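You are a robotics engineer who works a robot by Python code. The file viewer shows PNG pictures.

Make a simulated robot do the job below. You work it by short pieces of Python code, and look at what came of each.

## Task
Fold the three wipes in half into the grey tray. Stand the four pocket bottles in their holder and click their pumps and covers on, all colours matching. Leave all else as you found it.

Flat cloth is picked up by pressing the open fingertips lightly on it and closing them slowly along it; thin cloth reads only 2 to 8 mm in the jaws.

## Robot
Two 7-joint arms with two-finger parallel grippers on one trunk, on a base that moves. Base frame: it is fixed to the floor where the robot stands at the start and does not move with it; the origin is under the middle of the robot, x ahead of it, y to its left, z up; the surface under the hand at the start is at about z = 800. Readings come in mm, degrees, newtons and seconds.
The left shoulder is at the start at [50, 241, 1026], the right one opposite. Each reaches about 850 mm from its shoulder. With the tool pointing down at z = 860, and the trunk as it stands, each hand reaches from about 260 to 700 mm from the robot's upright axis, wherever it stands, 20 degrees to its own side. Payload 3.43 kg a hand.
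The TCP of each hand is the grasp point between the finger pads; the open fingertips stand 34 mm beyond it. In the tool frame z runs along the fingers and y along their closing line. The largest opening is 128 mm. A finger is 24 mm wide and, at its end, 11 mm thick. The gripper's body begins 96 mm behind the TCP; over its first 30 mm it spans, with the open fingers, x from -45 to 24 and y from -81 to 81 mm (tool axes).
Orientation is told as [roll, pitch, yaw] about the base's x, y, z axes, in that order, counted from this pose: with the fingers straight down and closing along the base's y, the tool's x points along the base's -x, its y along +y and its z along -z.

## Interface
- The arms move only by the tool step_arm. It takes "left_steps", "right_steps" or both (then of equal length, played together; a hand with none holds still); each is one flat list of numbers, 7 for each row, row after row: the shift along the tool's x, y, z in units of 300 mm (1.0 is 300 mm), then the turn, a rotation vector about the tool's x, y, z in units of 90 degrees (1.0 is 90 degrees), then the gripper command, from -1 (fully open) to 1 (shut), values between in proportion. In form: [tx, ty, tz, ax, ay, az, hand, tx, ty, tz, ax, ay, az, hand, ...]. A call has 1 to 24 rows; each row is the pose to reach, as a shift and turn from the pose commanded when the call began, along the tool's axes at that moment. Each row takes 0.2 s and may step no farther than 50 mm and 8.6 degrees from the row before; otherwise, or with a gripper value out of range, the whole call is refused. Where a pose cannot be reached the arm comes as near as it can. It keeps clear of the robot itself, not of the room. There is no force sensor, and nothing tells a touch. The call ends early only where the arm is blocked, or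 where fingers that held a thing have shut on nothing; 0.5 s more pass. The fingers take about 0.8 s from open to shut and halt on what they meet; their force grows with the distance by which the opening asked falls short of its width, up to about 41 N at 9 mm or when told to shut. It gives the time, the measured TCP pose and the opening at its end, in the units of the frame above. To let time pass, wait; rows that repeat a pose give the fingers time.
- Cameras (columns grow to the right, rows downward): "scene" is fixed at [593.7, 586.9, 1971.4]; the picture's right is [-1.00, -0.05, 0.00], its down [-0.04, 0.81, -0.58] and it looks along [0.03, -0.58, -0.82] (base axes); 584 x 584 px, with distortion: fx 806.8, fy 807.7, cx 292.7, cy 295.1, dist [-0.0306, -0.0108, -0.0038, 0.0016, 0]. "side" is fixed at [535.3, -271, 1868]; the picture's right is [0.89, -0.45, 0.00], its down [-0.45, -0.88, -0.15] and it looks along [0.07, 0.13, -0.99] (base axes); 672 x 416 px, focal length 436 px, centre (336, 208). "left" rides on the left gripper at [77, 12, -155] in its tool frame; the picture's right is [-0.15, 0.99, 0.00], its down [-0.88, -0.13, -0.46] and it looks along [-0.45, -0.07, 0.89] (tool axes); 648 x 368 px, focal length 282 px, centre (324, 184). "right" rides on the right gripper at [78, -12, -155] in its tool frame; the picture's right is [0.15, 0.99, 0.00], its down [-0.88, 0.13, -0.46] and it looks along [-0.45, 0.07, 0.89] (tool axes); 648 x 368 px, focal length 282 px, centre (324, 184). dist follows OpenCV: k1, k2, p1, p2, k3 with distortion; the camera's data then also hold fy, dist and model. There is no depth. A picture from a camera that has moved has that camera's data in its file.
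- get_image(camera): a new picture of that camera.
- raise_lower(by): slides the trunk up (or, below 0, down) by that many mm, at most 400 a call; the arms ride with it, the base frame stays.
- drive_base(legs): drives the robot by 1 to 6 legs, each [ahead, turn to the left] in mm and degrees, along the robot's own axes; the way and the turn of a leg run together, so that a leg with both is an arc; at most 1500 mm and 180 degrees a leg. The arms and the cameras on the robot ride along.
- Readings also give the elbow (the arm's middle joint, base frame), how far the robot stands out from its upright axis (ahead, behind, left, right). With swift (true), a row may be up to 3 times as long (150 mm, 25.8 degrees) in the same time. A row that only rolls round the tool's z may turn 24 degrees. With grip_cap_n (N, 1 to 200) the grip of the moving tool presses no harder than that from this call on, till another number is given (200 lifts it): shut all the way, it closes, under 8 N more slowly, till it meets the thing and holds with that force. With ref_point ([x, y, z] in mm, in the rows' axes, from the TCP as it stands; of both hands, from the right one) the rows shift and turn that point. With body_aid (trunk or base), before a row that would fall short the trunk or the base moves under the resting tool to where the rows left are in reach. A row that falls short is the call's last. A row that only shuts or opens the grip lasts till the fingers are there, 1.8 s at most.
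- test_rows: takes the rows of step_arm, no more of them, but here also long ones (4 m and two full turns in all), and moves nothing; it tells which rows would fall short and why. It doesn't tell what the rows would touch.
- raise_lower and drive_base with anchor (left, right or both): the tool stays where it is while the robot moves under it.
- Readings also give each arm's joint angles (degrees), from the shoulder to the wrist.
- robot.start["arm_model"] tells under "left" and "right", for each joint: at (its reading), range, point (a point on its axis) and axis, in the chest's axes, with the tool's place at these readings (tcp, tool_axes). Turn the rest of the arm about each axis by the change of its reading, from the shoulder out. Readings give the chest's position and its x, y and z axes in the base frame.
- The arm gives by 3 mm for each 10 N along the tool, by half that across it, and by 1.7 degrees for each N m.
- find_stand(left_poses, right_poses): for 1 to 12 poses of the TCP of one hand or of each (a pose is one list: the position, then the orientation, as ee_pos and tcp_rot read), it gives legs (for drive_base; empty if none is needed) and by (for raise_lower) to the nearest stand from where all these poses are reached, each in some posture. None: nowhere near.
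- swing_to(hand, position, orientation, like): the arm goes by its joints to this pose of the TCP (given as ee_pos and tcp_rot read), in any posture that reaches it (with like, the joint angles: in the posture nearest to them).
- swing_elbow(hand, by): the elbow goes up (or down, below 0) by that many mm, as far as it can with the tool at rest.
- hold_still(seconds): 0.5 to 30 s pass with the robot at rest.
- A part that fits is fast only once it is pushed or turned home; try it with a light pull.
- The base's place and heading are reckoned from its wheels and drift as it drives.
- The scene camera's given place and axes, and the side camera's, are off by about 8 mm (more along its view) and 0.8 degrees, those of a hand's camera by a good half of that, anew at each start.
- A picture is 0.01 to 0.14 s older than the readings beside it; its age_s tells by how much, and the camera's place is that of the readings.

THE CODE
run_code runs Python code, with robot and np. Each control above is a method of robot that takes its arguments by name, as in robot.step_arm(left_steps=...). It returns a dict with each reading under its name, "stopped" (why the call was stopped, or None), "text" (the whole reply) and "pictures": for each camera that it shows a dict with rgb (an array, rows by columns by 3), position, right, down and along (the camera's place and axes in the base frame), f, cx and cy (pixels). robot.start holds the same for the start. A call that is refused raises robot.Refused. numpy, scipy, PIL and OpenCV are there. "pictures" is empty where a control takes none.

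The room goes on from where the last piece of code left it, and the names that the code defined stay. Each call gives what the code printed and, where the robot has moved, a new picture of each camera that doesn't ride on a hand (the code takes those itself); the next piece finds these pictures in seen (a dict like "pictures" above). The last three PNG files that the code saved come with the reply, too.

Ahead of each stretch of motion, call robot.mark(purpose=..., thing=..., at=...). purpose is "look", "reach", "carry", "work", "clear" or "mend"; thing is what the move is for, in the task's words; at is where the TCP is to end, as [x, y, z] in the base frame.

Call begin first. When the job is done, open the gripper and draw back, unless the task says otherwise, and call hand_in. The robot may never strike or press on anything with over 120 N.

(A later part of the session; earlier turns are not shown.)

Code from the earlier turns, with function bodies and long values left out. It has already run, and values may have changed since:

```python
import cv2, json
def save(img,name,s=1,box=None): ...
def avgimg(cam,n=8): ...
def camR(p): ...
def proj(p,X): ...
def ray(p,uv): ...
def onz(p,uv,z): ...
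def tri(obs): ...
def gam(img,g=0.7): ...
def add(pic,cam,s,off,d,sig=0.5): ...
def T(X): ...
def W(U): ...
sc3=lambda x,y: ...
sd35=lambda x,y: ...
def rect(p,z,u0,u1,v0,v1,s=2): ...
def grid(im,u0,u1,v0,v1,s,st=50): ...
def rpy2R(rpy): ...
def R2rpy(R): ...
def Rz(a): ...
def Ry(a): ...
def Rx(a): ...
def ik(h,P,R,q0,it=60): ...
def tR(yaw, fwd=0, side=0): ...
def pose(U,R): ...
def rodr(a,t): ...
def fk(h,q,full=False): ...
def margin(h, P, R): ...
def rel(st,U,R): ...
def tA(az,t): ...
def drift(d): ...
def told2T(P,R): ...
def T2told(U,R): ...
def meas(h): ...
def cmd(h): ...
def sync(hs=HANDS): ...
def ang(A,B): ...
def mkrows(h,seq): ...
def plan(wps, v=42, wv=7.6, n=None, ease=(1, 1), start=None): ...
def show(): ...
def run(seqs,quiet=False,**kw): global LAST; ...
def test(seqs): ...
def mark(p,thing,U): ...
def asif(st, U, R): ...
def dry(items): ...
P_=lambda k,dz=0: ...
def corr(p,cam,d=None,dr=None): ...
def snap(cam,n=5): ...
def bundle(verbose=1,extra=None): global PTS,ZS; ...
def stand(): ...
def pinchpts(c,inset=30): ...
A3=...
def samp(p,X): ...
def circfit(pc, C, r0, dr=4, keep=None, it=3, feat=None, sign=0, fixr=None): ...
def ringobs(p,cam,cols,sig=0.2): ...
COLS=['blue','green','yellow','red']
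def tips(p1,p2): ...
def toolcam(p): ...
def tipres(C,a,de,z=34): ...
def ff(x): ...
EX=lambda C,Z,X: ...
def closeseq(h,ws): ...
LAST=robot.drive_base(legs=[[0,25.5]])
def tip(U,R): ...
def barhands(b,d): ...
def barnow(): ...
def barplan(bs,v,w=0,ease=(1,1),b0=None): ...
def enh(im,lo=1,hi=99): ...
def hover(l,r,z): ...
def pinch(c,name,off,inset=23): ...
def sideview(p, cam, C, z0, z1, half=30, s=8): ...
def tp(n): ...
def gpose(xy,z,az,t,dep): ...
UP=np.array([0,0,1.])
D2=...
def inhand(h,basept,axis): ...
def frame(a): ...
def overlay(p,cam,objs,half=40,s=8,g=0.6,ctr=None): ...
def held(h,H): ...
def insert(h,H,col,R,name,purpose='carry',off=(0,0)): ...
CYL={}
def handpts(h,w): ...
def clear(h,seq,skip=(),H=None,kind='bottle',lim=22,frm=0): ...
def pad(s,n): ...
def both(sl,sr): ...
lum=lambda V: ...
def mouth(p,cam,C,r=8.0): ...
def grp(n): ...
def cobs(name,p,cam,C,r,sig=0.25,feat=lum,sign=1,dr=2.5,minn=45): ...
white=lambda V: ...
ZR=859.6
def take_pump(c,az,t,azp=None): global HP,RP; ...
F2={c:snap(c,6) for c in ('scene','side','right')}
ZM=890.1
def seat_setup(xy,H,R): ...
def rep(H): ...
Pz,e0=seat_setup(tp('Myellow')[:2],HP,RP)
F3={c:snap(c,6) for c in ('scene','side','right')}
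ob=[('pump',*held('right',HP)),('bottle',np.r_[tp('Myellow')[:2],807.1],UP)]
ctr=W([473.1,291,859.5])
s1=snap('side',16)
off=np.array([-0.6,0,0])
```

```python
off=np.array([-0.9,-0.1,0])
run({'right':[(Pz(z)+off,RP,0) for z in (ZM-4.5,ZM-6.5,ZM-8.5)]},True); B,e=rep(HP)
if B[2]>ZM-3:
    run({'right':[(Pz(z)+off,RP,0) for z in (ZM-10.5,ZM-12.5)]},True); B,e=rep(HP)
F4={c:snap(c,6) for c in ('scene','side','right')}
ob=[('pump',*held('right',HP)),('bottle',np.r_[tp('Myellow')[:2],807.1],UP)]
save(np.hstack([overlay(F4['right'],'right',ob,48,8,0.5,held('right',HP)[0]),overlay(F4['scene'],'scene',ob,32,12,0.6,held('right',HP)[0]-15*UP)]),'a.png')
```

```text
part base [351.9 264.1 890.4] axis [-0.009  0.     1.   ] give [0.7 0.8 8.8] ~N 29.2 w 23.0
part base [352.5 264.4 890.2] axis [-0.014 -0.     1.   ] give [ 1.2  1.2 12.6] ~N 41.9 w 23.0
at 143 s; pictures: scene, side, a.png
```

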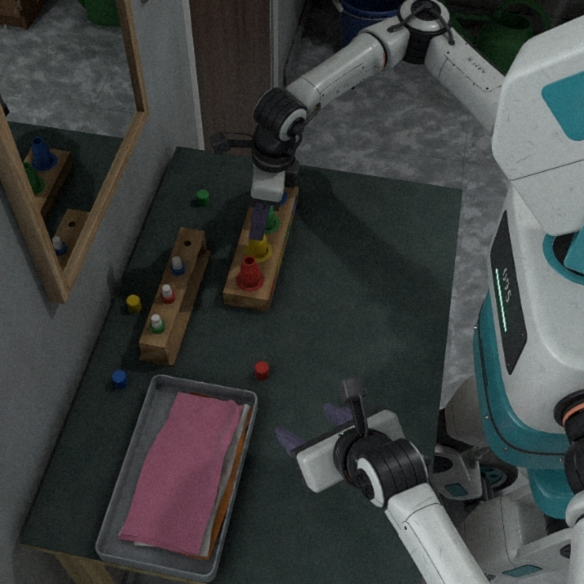

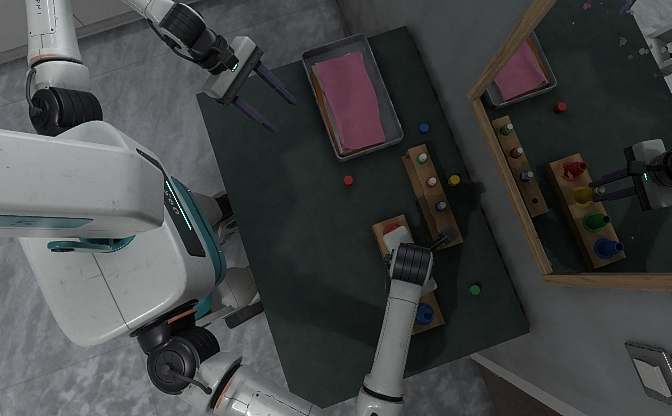

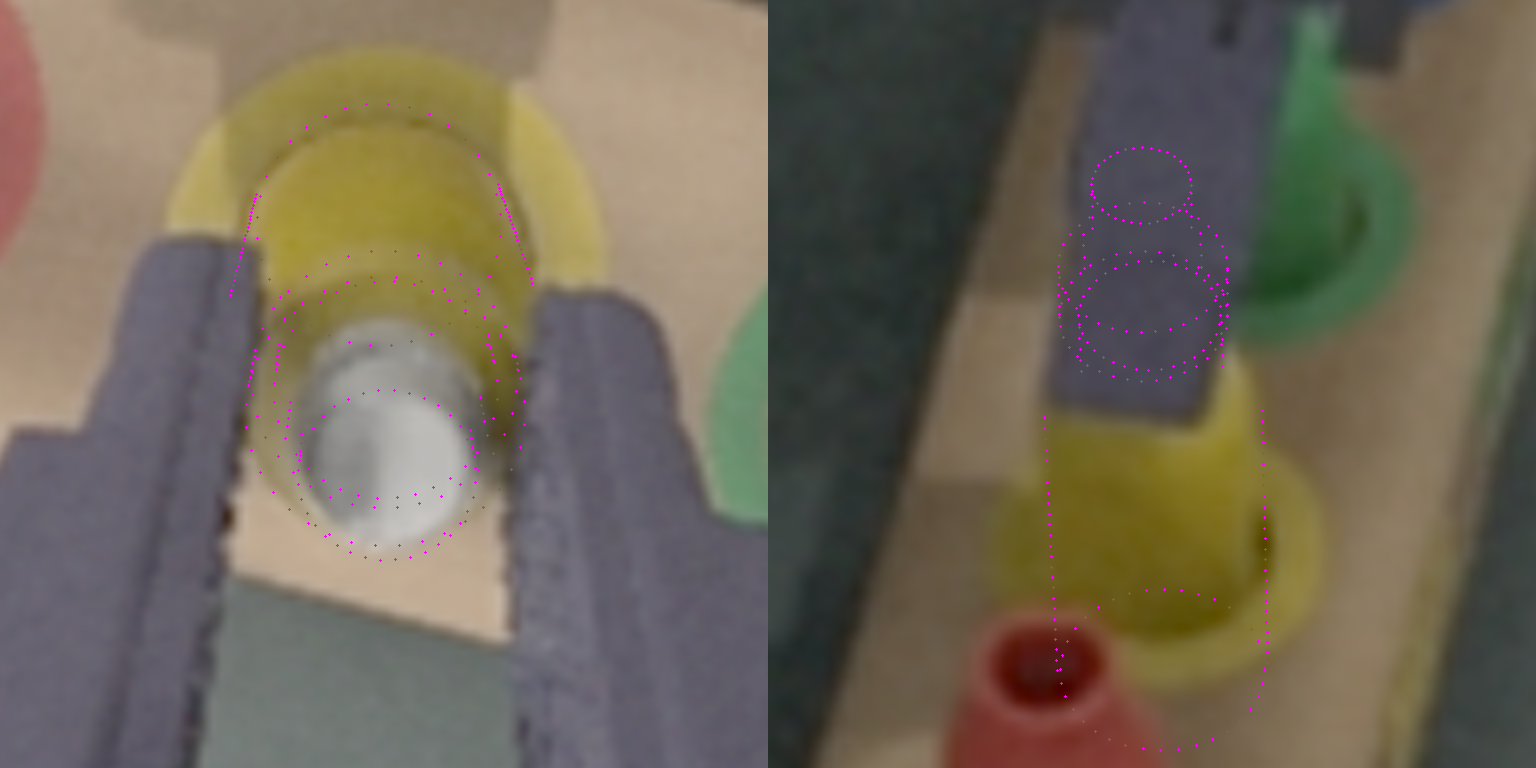

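```python
off=np.array([-0.4,0,0])
mark('work','yellow pump',Pz(ZM+11))
run({'right':[(Pz(z)+off,RP,0) for z in (ZM-7,ZM-1,ZM+5,ZM+9.5,ZM+11)]},True); B,e=rep(HP)
F5={c:snap(c,6) for c in ('scene','side','right')}
def crop(p,cam,U,half,s,g=0.55,dxy=(0,0)):
    c=proj(corr(p,cam),W(U))[0]+dxy; x0,y0=np.round(c-half).astype(int); M=np.array([[s,0,-x0*s+(s-1)/2],[0,s,-y0*s+(s-1)/2]],float)
    return cv2.warpAffine(gam(p['rgb'],g),M,(int(2*half*s),int(2*half*s)),flags=cv2.INTER_CUBIC)
Uc=np.r_[tp('Myellow')[:2],870]
save(np.vstack([np.hstack([crop(F['scene'],'scene',Uc,32,10) for F in(F4,F5)]),np.hstack([cv2.resize(gam(F['right']['rgb'],.55)[90:218,256:384],None,fx=5,fy=5,interpolation=cv2.INTER_CUBIC) for F in(F4,F5)])]),'a.png')
save(np.hstack([cv2.resize(gam(F['side']['rgb'],.55)[155:225,560:640],None,fx=10,fy=10,interpolation=cv2.INTER_CUBIC) for F in (F4,F5)]),'b.png')
```

```text
part base [350.9 263.8 901.5] axis [0. 0. 1.] give [-0.4  0.4  0.4] ~N 1.2 w 23.0
at 144 s; pictures: scene, side, a.png, b.png
```

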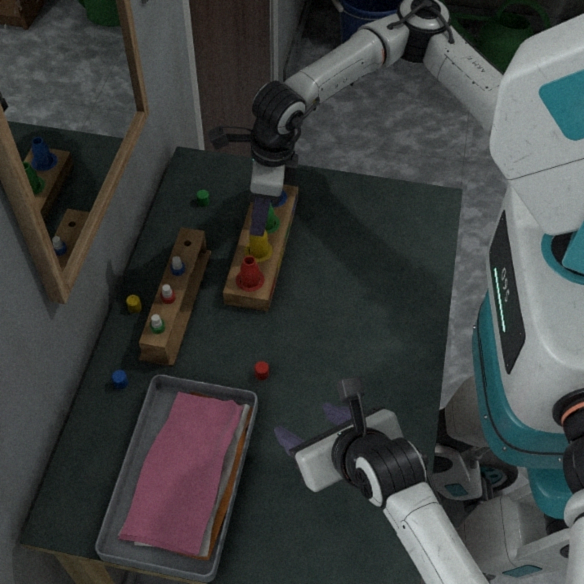

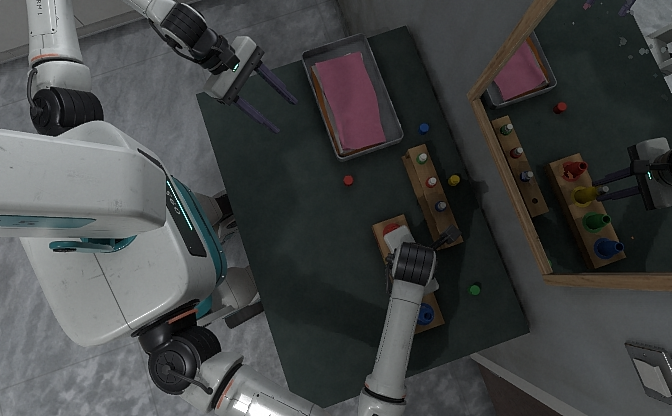

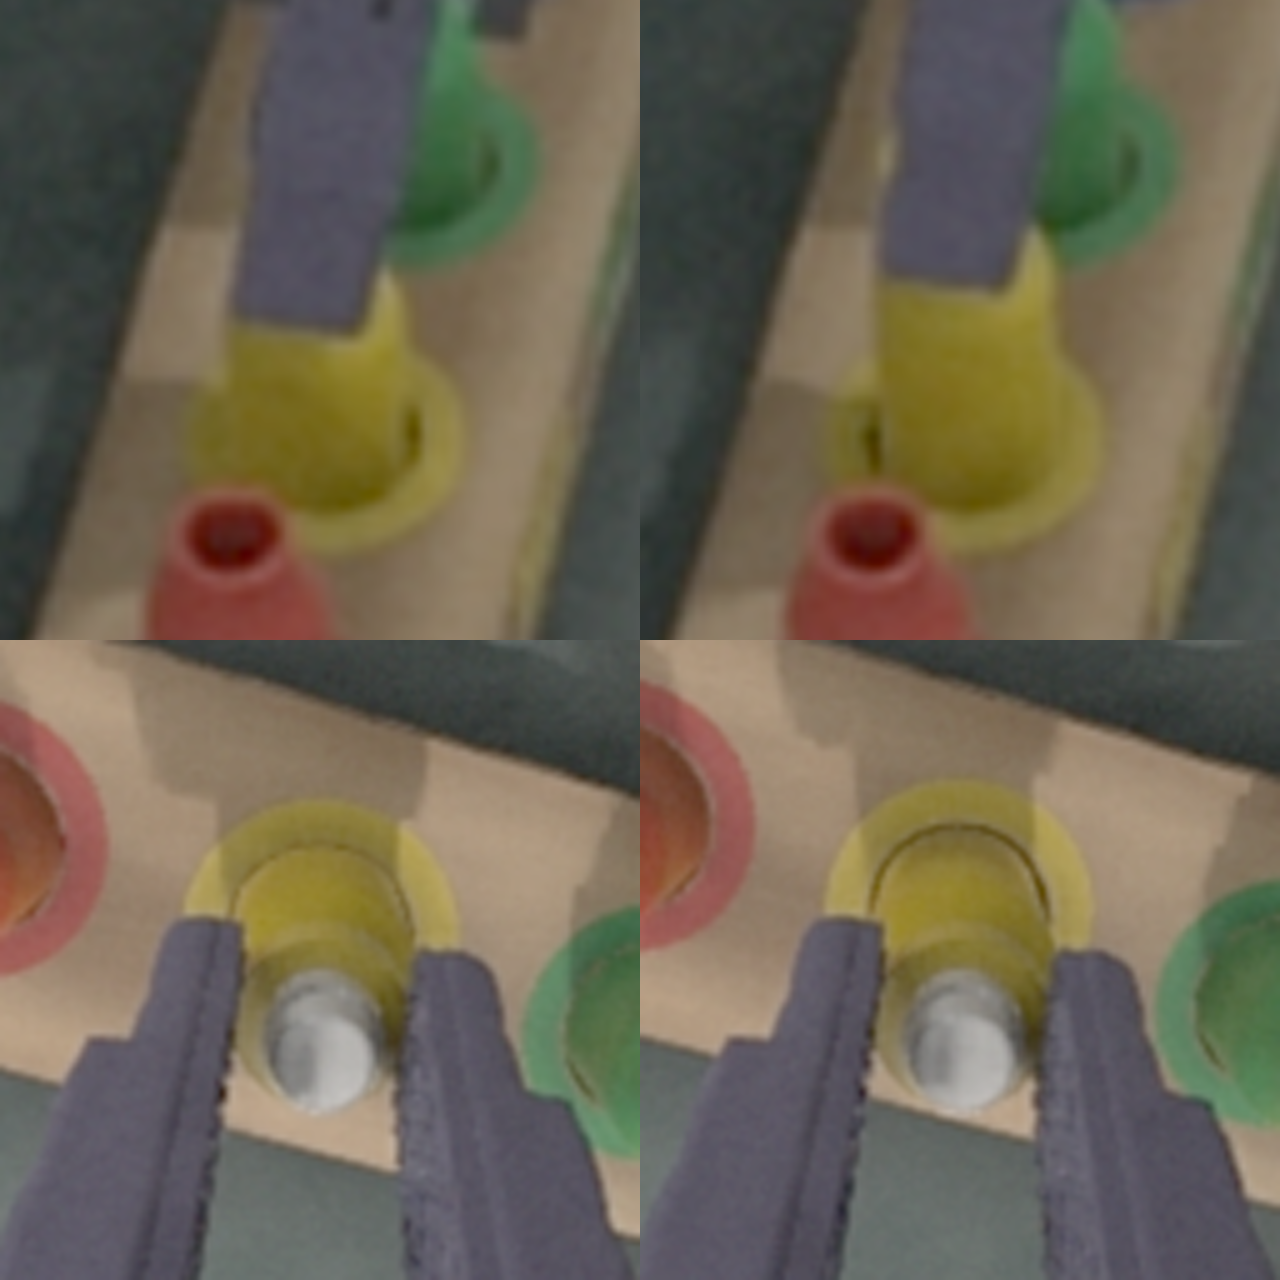

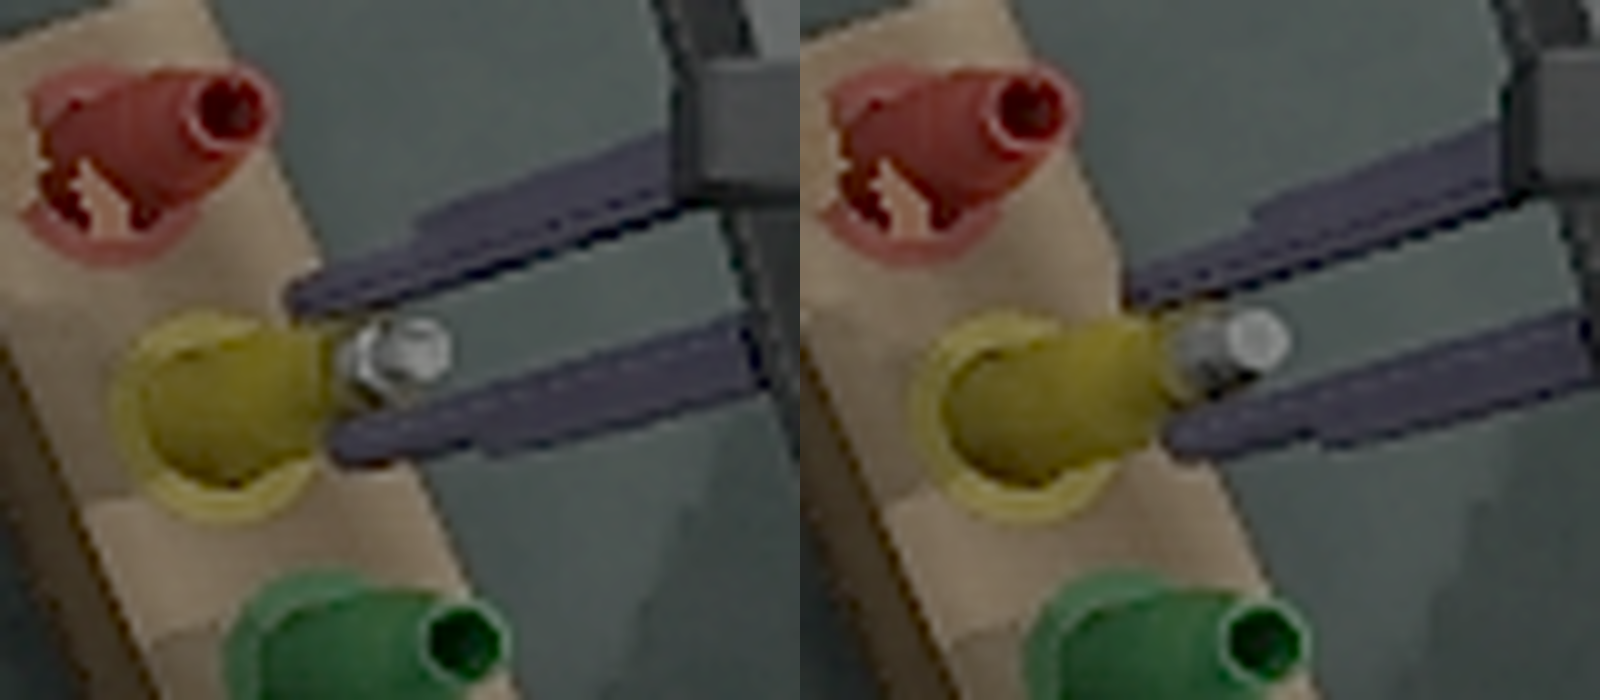

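```python
def setdown(z,name,w=40):
    mark('clear',name,Pz(z))
    run({'right':[(Pz(z+4)+[-.2,0,0],RP,0),(Pz(z+0.8),RP,0),(Pz(z),RP,0),(Pz(z),RP,w)]},True)
def goto_pump(c,az,t,top=921):
    Ur,Rr_=cmd('right'); g=gpose(tp('P'+c),866,az,t,30.5); zt=top+34+22
    s=plan({'right':[(np.r_[Ur[:2],zt-6],Rr_,40),(np.r_[Ur[:2]*.55+g[0][:2]*.45,zt+4],g[1],41),(g[0]+[-3,0,50],g[1],42)]},v=[20,32,26])
    clear('right',s['right']); rr=test(s); assert 'every row' in rr['text']
    mark('reach',c+' pump',s['right'][-1][0]); run(s)
    p=snap('right',6); Cc,r_,e,n=circfit(corr(p,'right'),PTS['P'+c],6.7,2,feat=white,sign=-1); print('pump top',T(Cc).round(1),round(r_,2),n,'model',tp('P'+c).round(1))
    return p,T(Cc)
setdown(ZM+0.8,'yellow pump')
F6=snap('right',4)
CYL['Byellow']=(*tp('Hyellow')[:2],16,807,891); CYL['Tyellow']=(*tp('Hyellow')[:2],12.3,891,921)
G1,pt=goto_pump('blue',10,8)
sc=snap('scene',8)
save(F6['rgb'],'a.png',2); save(G1['rgb'],'b.png',2); save(crop(sc,'scene',[352,240,870],70,7),'c.png')
```

```text
right 10 rows; near: {'Bgreen': (18.4, 0), 'Byellow': (6.4, 0), 'Bred': (19.7, 0), 'Tyellow': (7.2, 0), 'mirror': (14.1, 9)}
every row is in reach
left U [184.8 660.6 984.9] err [-0.3  0.3 -0.1] [ 0.1 -0.1 -0.1] w 64.6 q [118.5, 70.5, -113.1, 136.6, -84.8, 44.2, 5.8]
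right U [466.4 351.1 945.6] err [ 0.3  0.1 -0.6] [0.1 0.1 0. ] w 40.0 q [98.7, 30.2, -95.7, 65.7, -87.2, 85.3, 35.2]
t 147.6 chest [189.3, -40.2, 1126.8]
pump top [473.1 351.9 889.4] 6.55 74 model [473.2 351.7 889.4]
at 148 s; pictures: scene, side, a.png, b.png, c.png
```

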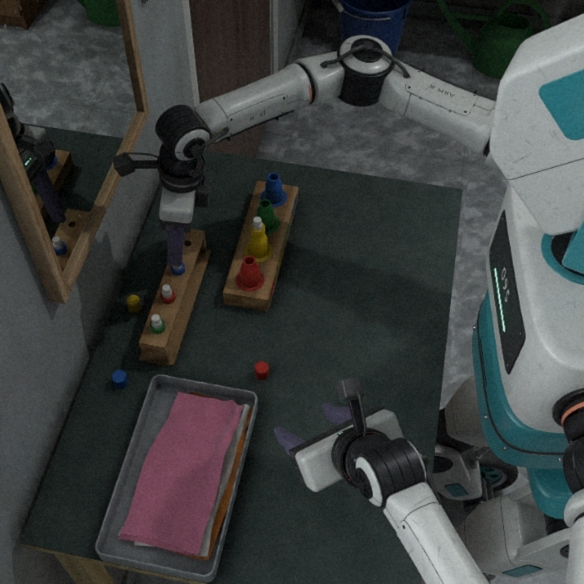

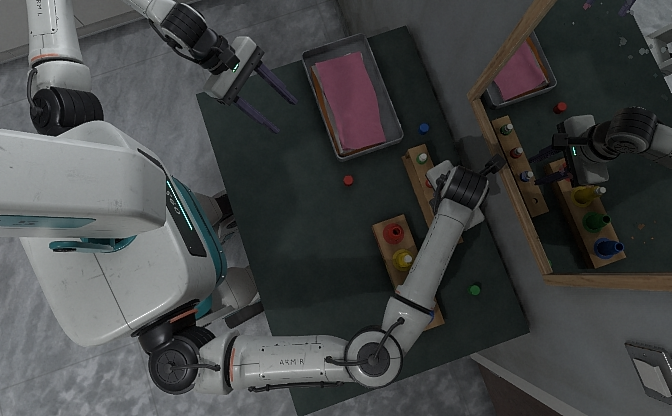

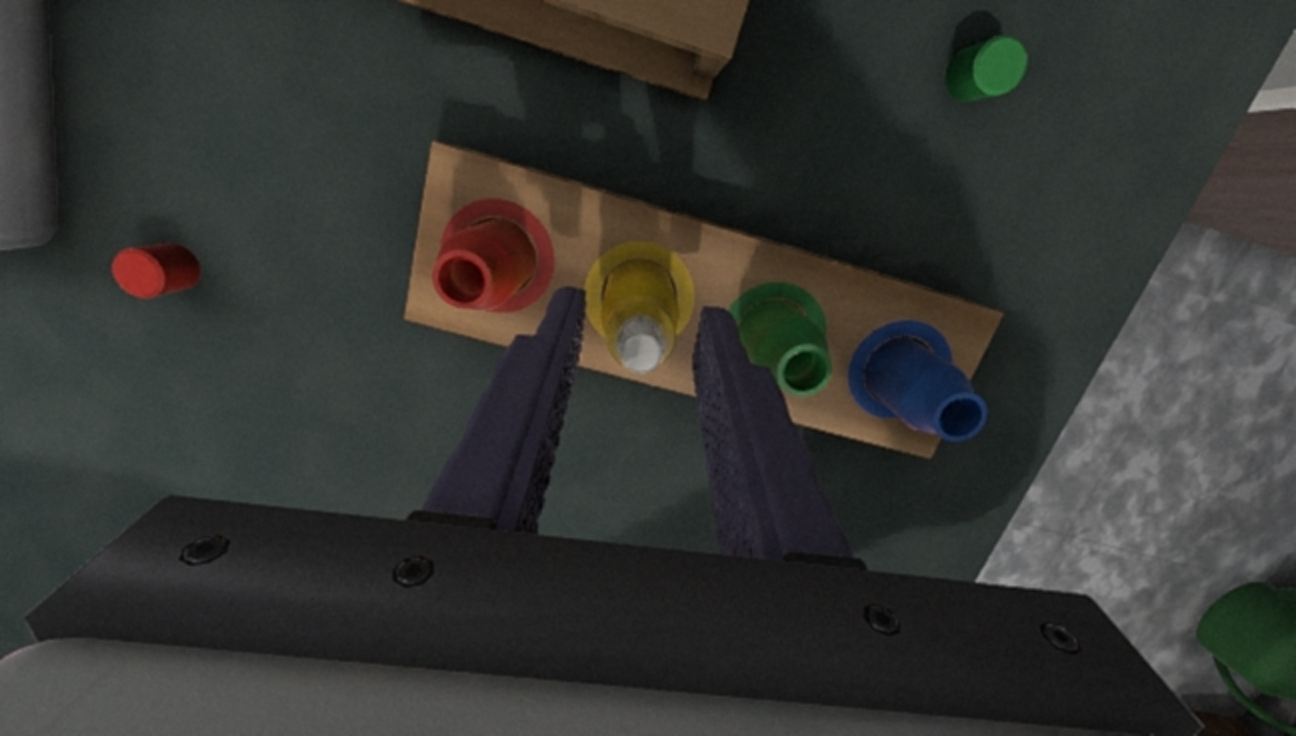

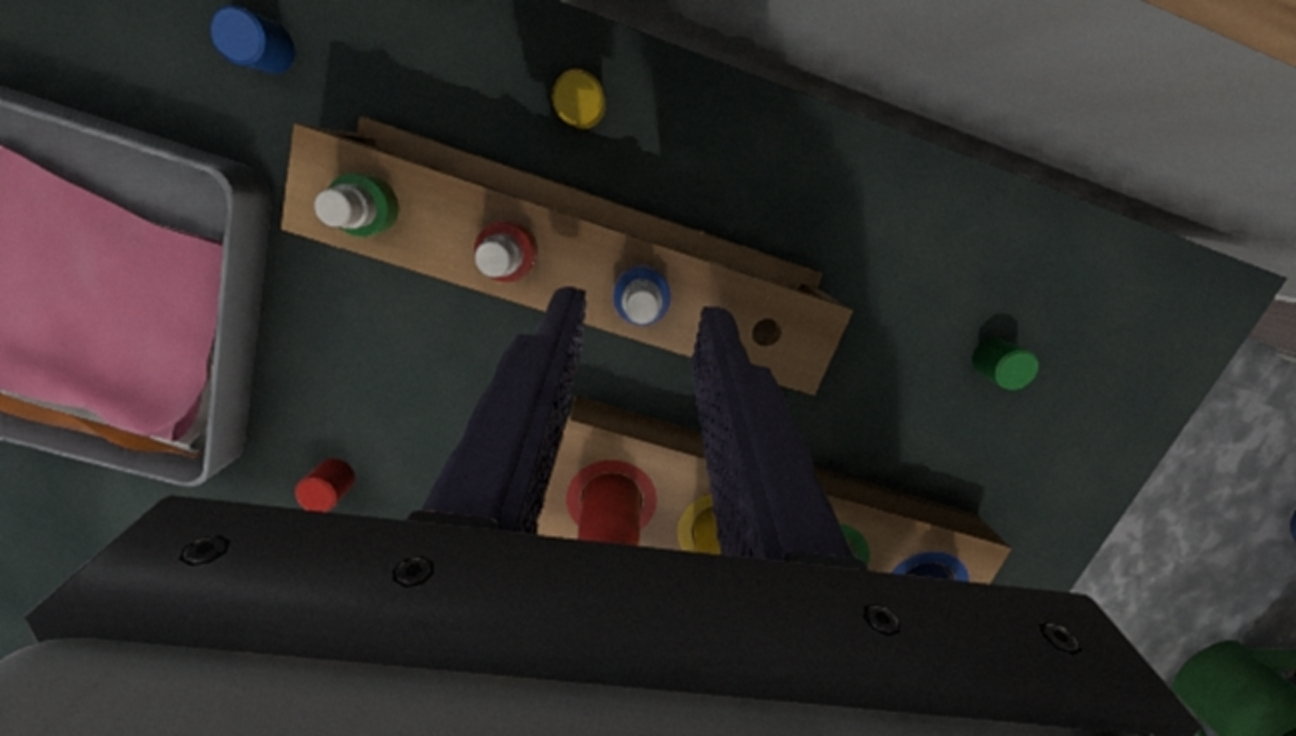

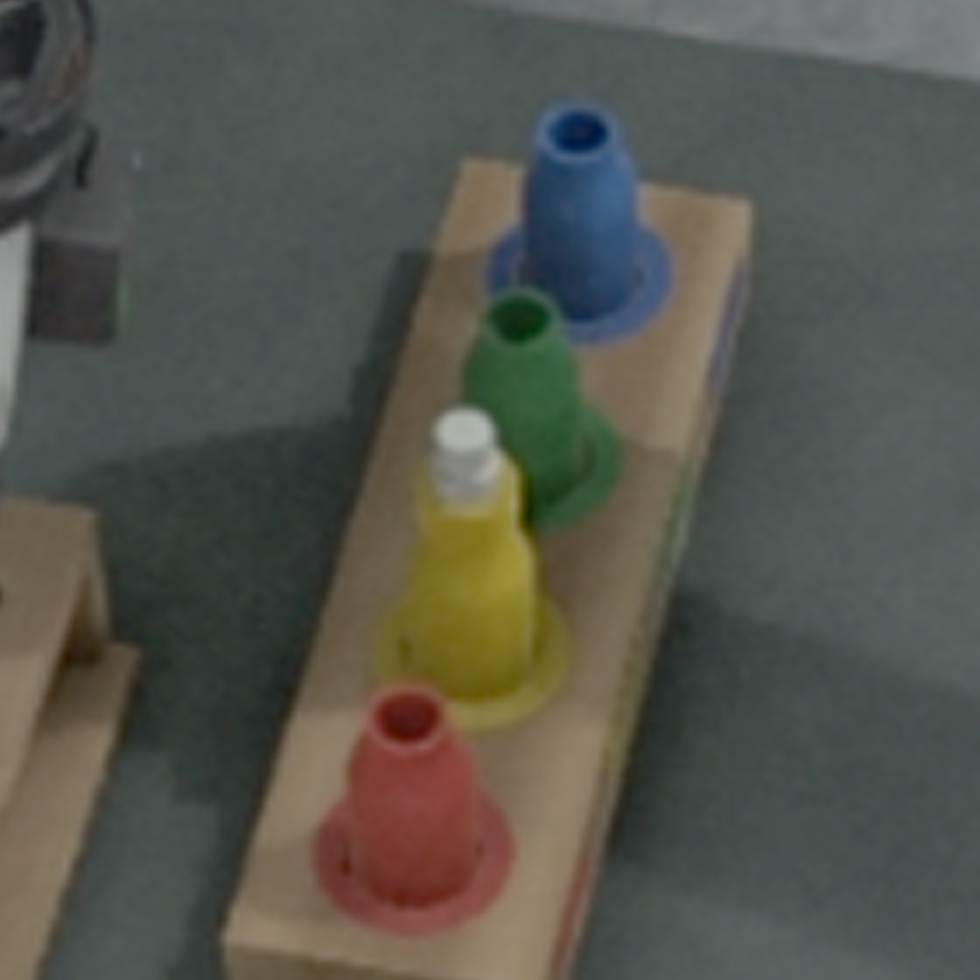

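```python
def take_pump(c,az,t,azp,xy=None,fv=0.5):
    global HP,RP
    xy=tp('P'+c)[:2] if xy is None else np.array(xy[:2]); g=gpose(xy,866.2+max(0,t-8)*0.2,az,t,30.5)
    g=(g[0]-np.r_[0.1,0.4,0],g[1])
    s=plan({'right':[(g[0]+10*UP,g[1],40),(*g,40)]},v=[16,7])['right']; s.append((*g,0))
    clear('right',s,lim=8)
    mark('reach',c+' pump',g[0]); run({'right':s},True,grip_cap_n=200); print('w',LAST['right_width'])
    assert 20<LAST['right_width']<27
    HP=inhand('right',np.r_[xy,ZR],UP); HP[0][1]=0; print(HP)
    RP=tA(azp,t); U=np.r_[tp('M'+c)[:2],ZM+52+15]-RP@HP[0]
    mid=np.array([g[0][0]*.68+U[0]*.32,g[0][1]*(1-fv)+U[1]*fv,U[2]+14])
    s=plan({'right':[(g[0]+72*UP,g[1],0),(g[0]*[1,1,0]+[-8,(U[1]-g[0][1])*.1,U[2]+10],g[1],0),(mid,RP,0),(U,RP,0)]},v=[19,22,34,28])
    CYL.pop('P'+c); nb=clear('right',s['right'],(),HP,'pump',frm=6); rr=test(s)
    assert 'every row' in rr['text'] and all(v[0]>12 for v in nb.values())
    mark('carry',c+' pump',U); run(s,True); rep(HP)
    F={k:snap(k,6) for k in ('scene','right')}
    for k in COLS:
        if 'T'+k not in CYL: m=mouth(F['right'],'right',PTS['M'+k]); print(k,(m[0]-tp('M'+k)).round(1),m[1:])
    ob=[('pump',*held('right',HP)),('bottle',np.r_[tp('M'+c)[:2],807.1],UP)]
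    save(np.hstack([overlay(F['right'],'right',ob,48,8,0.5,held('right',HP)[0]-15*UP),overlay(F['scene'],'scene',ob,48,8,0.6,held('right',HP)[0]-35*UP)]),'a.png'); save(F['right']['rgb'],'b.png',2)
    return F
G2=take_pump('blue',10,8,0,(pt+tp('Pblue'))/2,0.65)
```

```text
right 7 rows; near: {'Pblue': (7.6, 6), 'rack': (1.1, 6)}
w 23.0
(array([-0.72533737,  0.        , 36.57197772]), array([ 0.14213869, -0.00236085, -0.98984394]))
right 16 rows; near: {'mirror': (16.1, 6), 'Bblue': (13.1, 15)}
every row is in reach
part base [351.3 132.1 957.3] axis [0.004 0.002 1.   ] give [-0.1  0.2  0.2] ~N 0.8 w 23.0
blue [-2.1  0.1  0. ] (np.float64(8.58), np.float64(0.25), 63)
green [-0.6  0.3  0. ] (np.float64(8.04), np.float64(0.14), 90)
red [-0.5  0.   0. ] (np.float64(8.16), np.float64(0.11), 90)
at 153 s; pictures: scene, side, a.png, b.png
```

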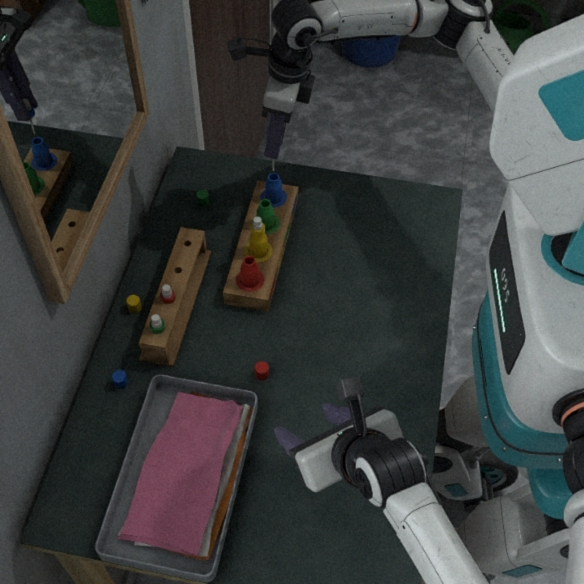

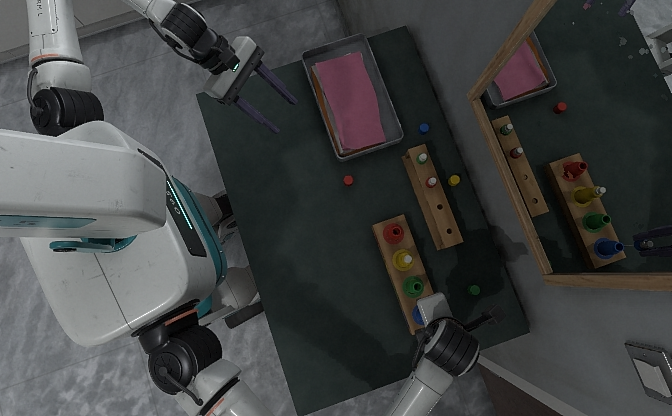

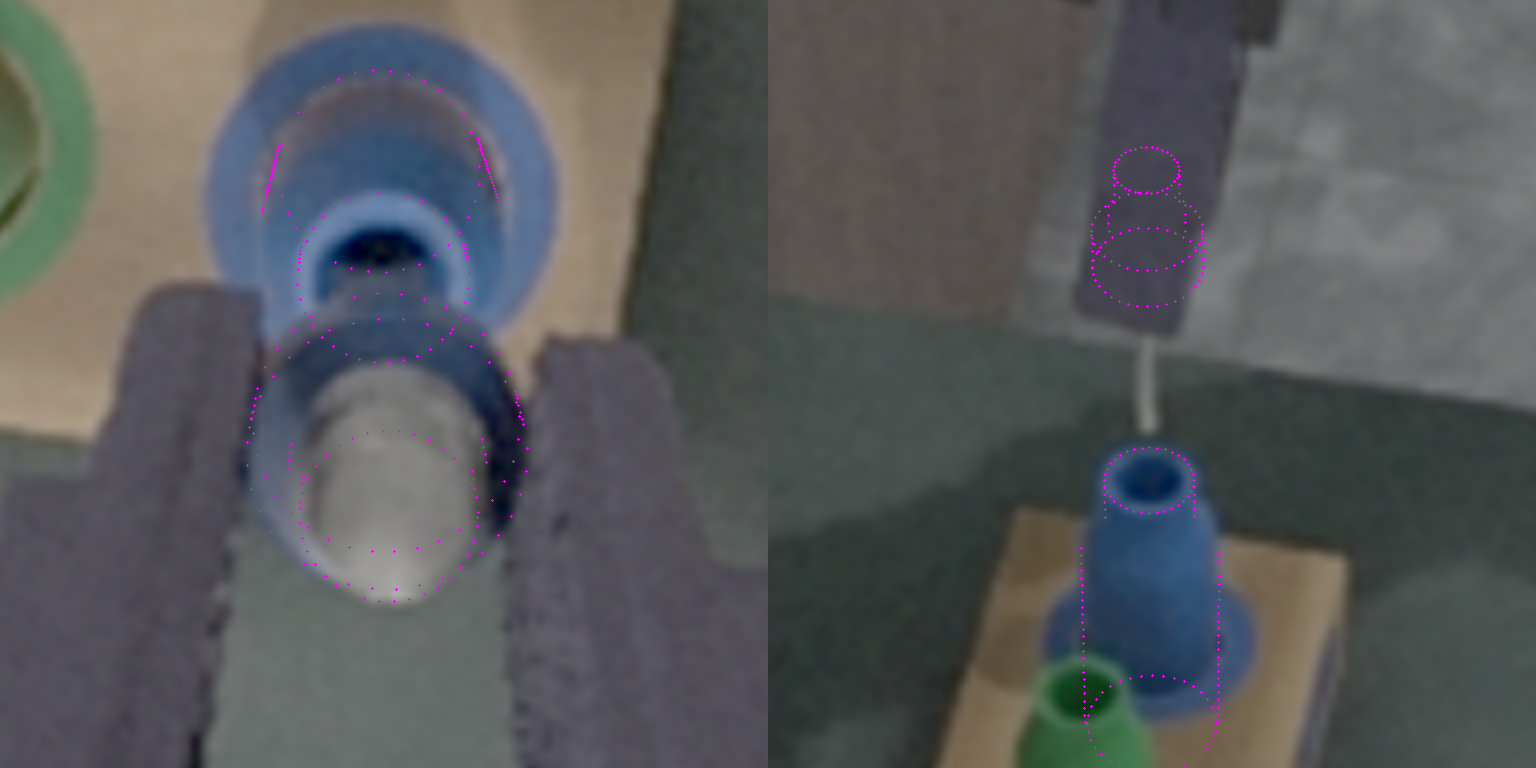

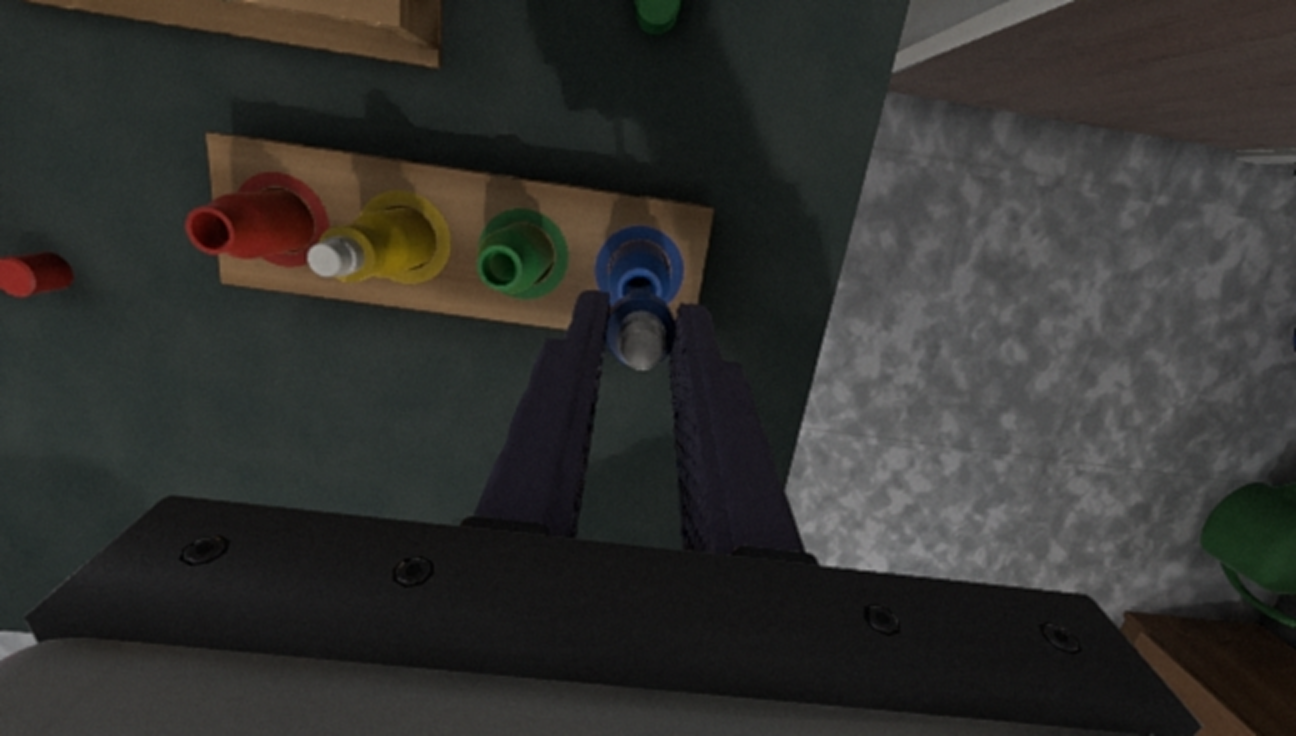

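```python
def seat_pump(c,bias=(-0.5,0.1)):
    global Pz
    Pz,e0=seat_setup(tp('M'+c)[:2]+bias,HP,RP)
    lat=lambda z:np.array([-0.07,-0.03,0])*max(0,ZM+1.5-z)
    mark('work',c+' pump',Pz(ZM))
    s=plan({'right':[(Pz(ZM+45),RP,0),(Pz(ZM+7),RP,0)]},v=[13,17],ease=(1,0))['right']+[(Pz(z)+lat(z),RP,0) for z in(ZM+3.5,ZM+1.5,ZM-0.2,ZM-1.5)]
    run({'right':s},True); B1,e1=rep(HP)
    assert abs(B1[2]-891.5)<1.5
    run({'right':[(Pz(z)+lat(z),RP,0) for z in(ZM-4.5,ZM-7.5,ZM-10.5,ZM-12.5)]},True); B2,e2=rep(HP)
    Fa={k:snap(k,5) for k in('scene','right')}
    run({'right':[(Pz(z)+lat(z),RP,0) for z in(ZM-7,ZM-1,ZM+5,ZM+9.5,ZM+11)]},True); rep(HP)
    Fb={k:snap(k,5) for k in('scene','right')}
    Uc=np.r_[tp('M'+c)[:2],870]
    save(np.vstack([np.hstack([crop(F['scene'],'scene',Uc,32,10) for F in(Fa,Fb)]),np.hstack([cv2.resize(gam(F['right']['rgb'],.55)[90:218,256:384],None,fx=5,fy=5,interpolation=cv2.INTER_CUBIC) for F in(Fa,Fb)])]),'a.png')
seat_pump('blue')
```

```text
part base [351.5 132.4 891.2] axis [0.    0.004 1.   ] give [0.5 0.8 2.5] ~N 8.5 w 23.0
part base [351.8 132.5 889.7] axis [-0.01   0.004  1.   ] give [ 1.2  1.2 12. ] ~N 40.1 w 23.0
part base [351.1 131.7 901. ] axis [0.002 0.002 1.   ] give [ 0.  -0.1 -0.1] ~N -0.2 w 23.0
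at 158 s; pictures: scene, side, a.png
```

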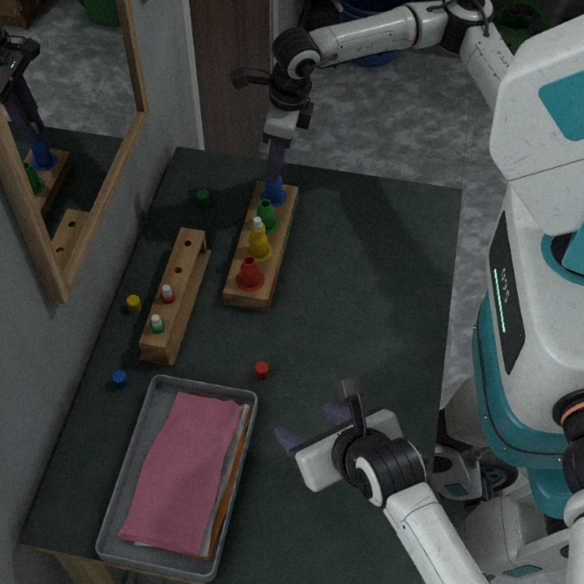

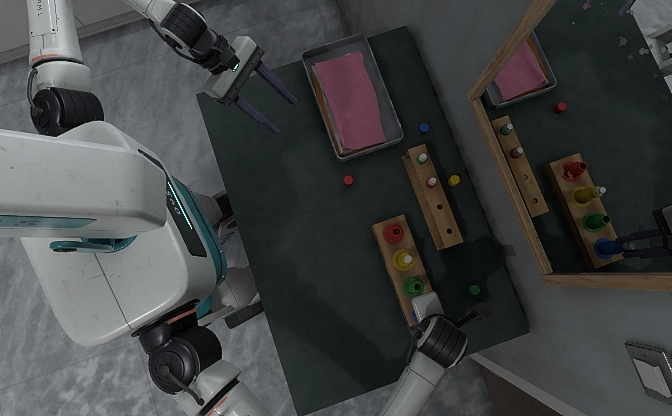

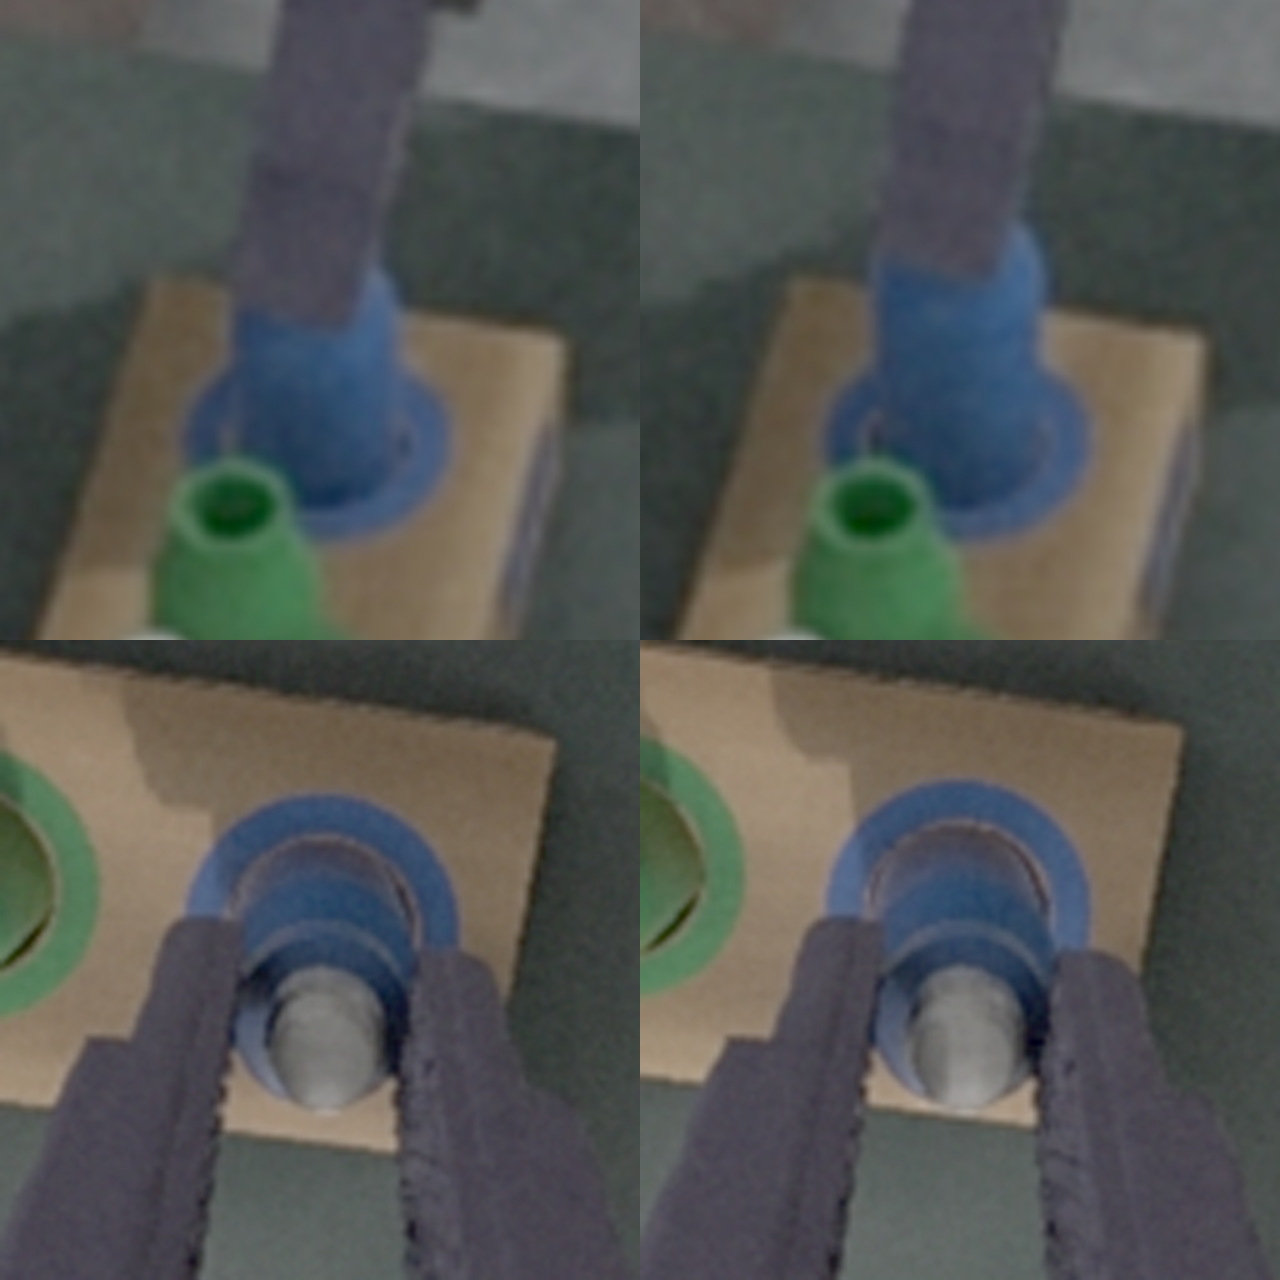

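```python
setdown(ZM+0.5,'blue pump'); G3=snap('right',4)
CYL['Tblue']=(*tp('Hblue')[:2],12.3,891,921)
G4,pt=goto_pump('red',14,9)
assert np.linalg.norm((pt-tp('Pred'))[:2])<1.2
G5=take_pump('red',14,9,8,(pt+tp('Pred'))/2,0.4)
```

```text
right 15 rows; near: {'Bblue': (6.5, 0), 'Bgreen': (19.7, 0), 'Tblue': (7.6, 1), 'mirror': (17.7, 14)}
every row is in reach
left U [184.8 660.6 984.9] err [-0.3  0.3 -0.1] [ 0.1 -0.1 -0.1] w 64.6 q [118.6, 70.5, -113.0, 136.6, -84.7, 44.3, 5.8]
right U [466.  411.8 945.4] err [ 0.2  0.6 -0.7] [-0.1 -0.1 -0. ] w 43.0 q [98.3, 21.9, -95.2, 61.4, -87.7, 84.5, 35.2]
t 162.0 chest [189.3, -40.2, 1126.3]
pump top [473.3 412.6 889.5] 6.53 87 model [473.5 412.4 889.5]
right 7 rows; near: {'Pred': (7.6, 2), 'rack': (1.1, 6)}
w 22.8
(array([-0.98768017,  0.        , 36.4355339 ]), array([ 0.15771495,  0.00450341, -0.98747441]))
right 12 rows; near: {'Bred': (13.1, 11)}
every row is in reach
part base [351.7 329.7 956.9] axis [0.002 0.    1.   ] give [-0.2  0.1 -0.2] ~N -0.6 w 22.5
green [-0.4 -0.1  0. ] (np.float64(8.13), np.float64(0.17), 88)
red [-1.3 -0.4  0. ] (np.float64(8.35), np.float64(0.21), 62)
at 167 s; pictures: scene, side, a.png, b.png
```

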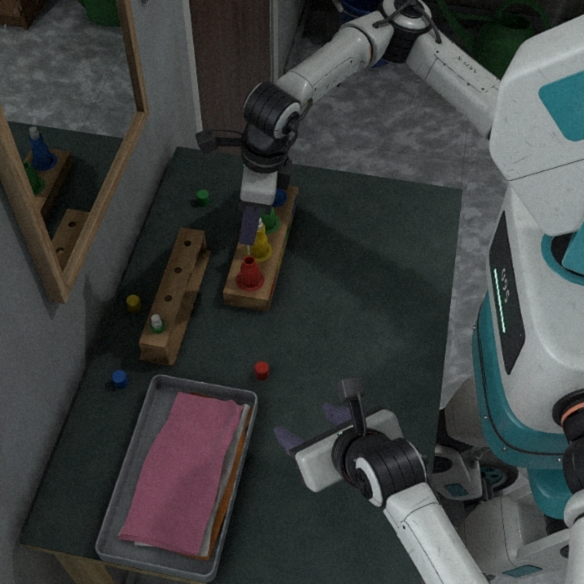

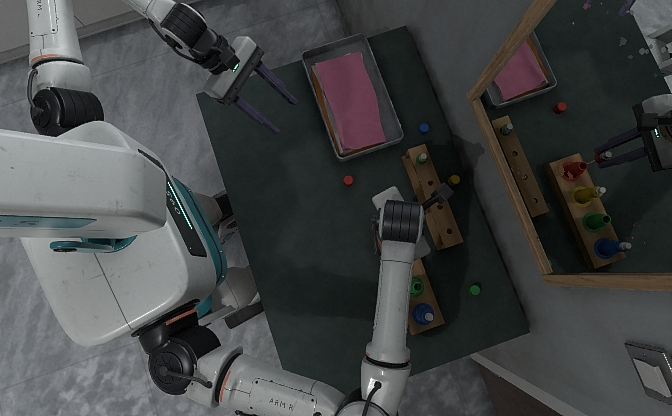

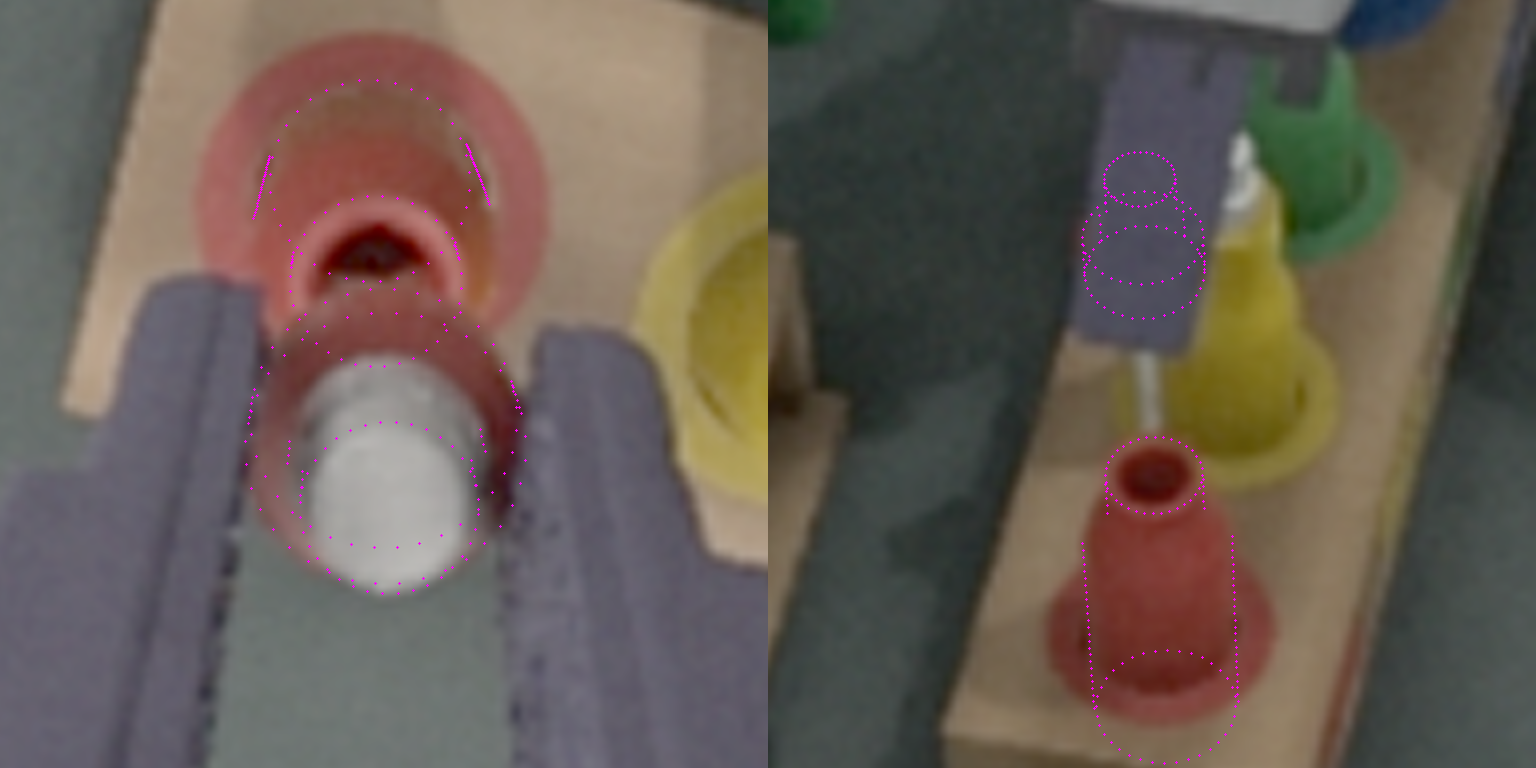

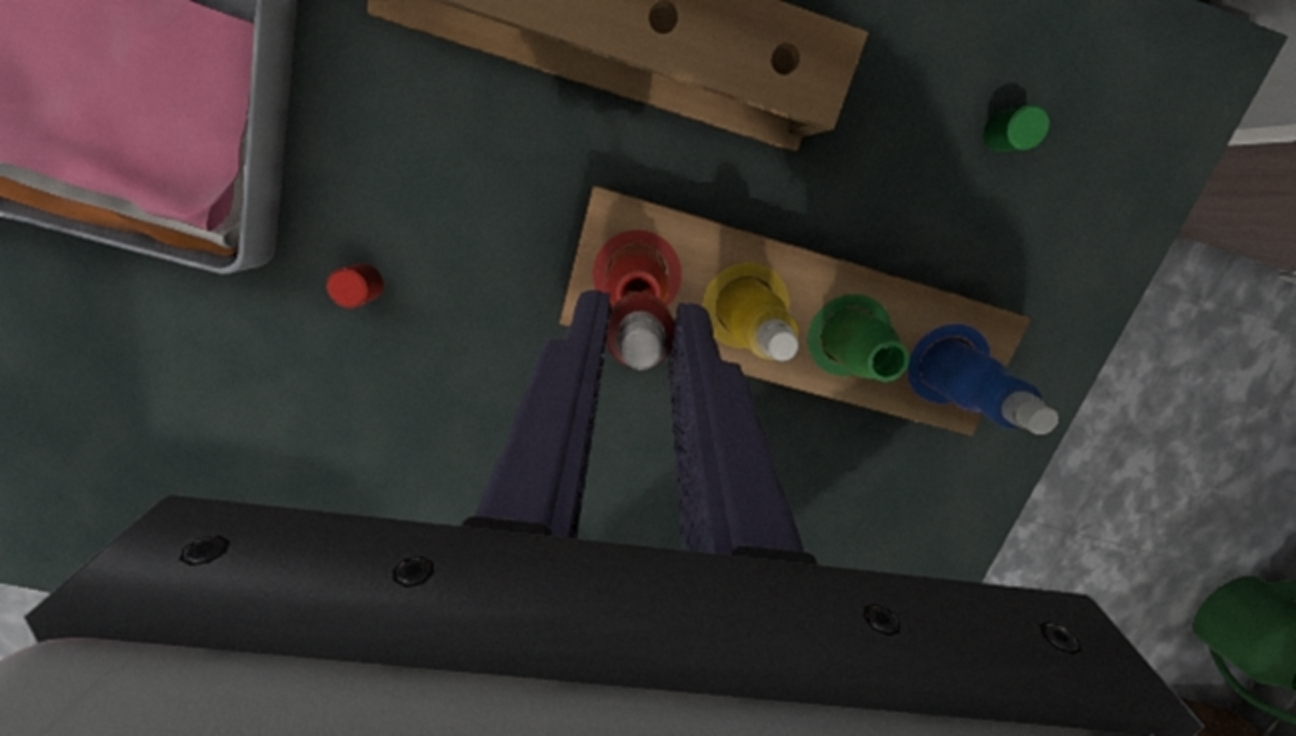

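```python
seat_pump('red',(-0.7,-0.3))
```

```text
part base [352.  329.8 891.4] axis [-0.002 -0.     1.   ] give [0.7 0.8 2.8] ~N 9.4 w 22.5
part base [352.1 330.3 890.1] axis [-0.01  -0.001  1.   ] give [ 1.2  1.6 12.4] ~N 41.4 w 22.5
part base [351.3 329.7 901.4] axis [0.003 0.002 1.   ] give [-0.1  0.7  0.3] ~N 1.1 w 22.5
at 171 s; pictures: scene, side, a.png
```

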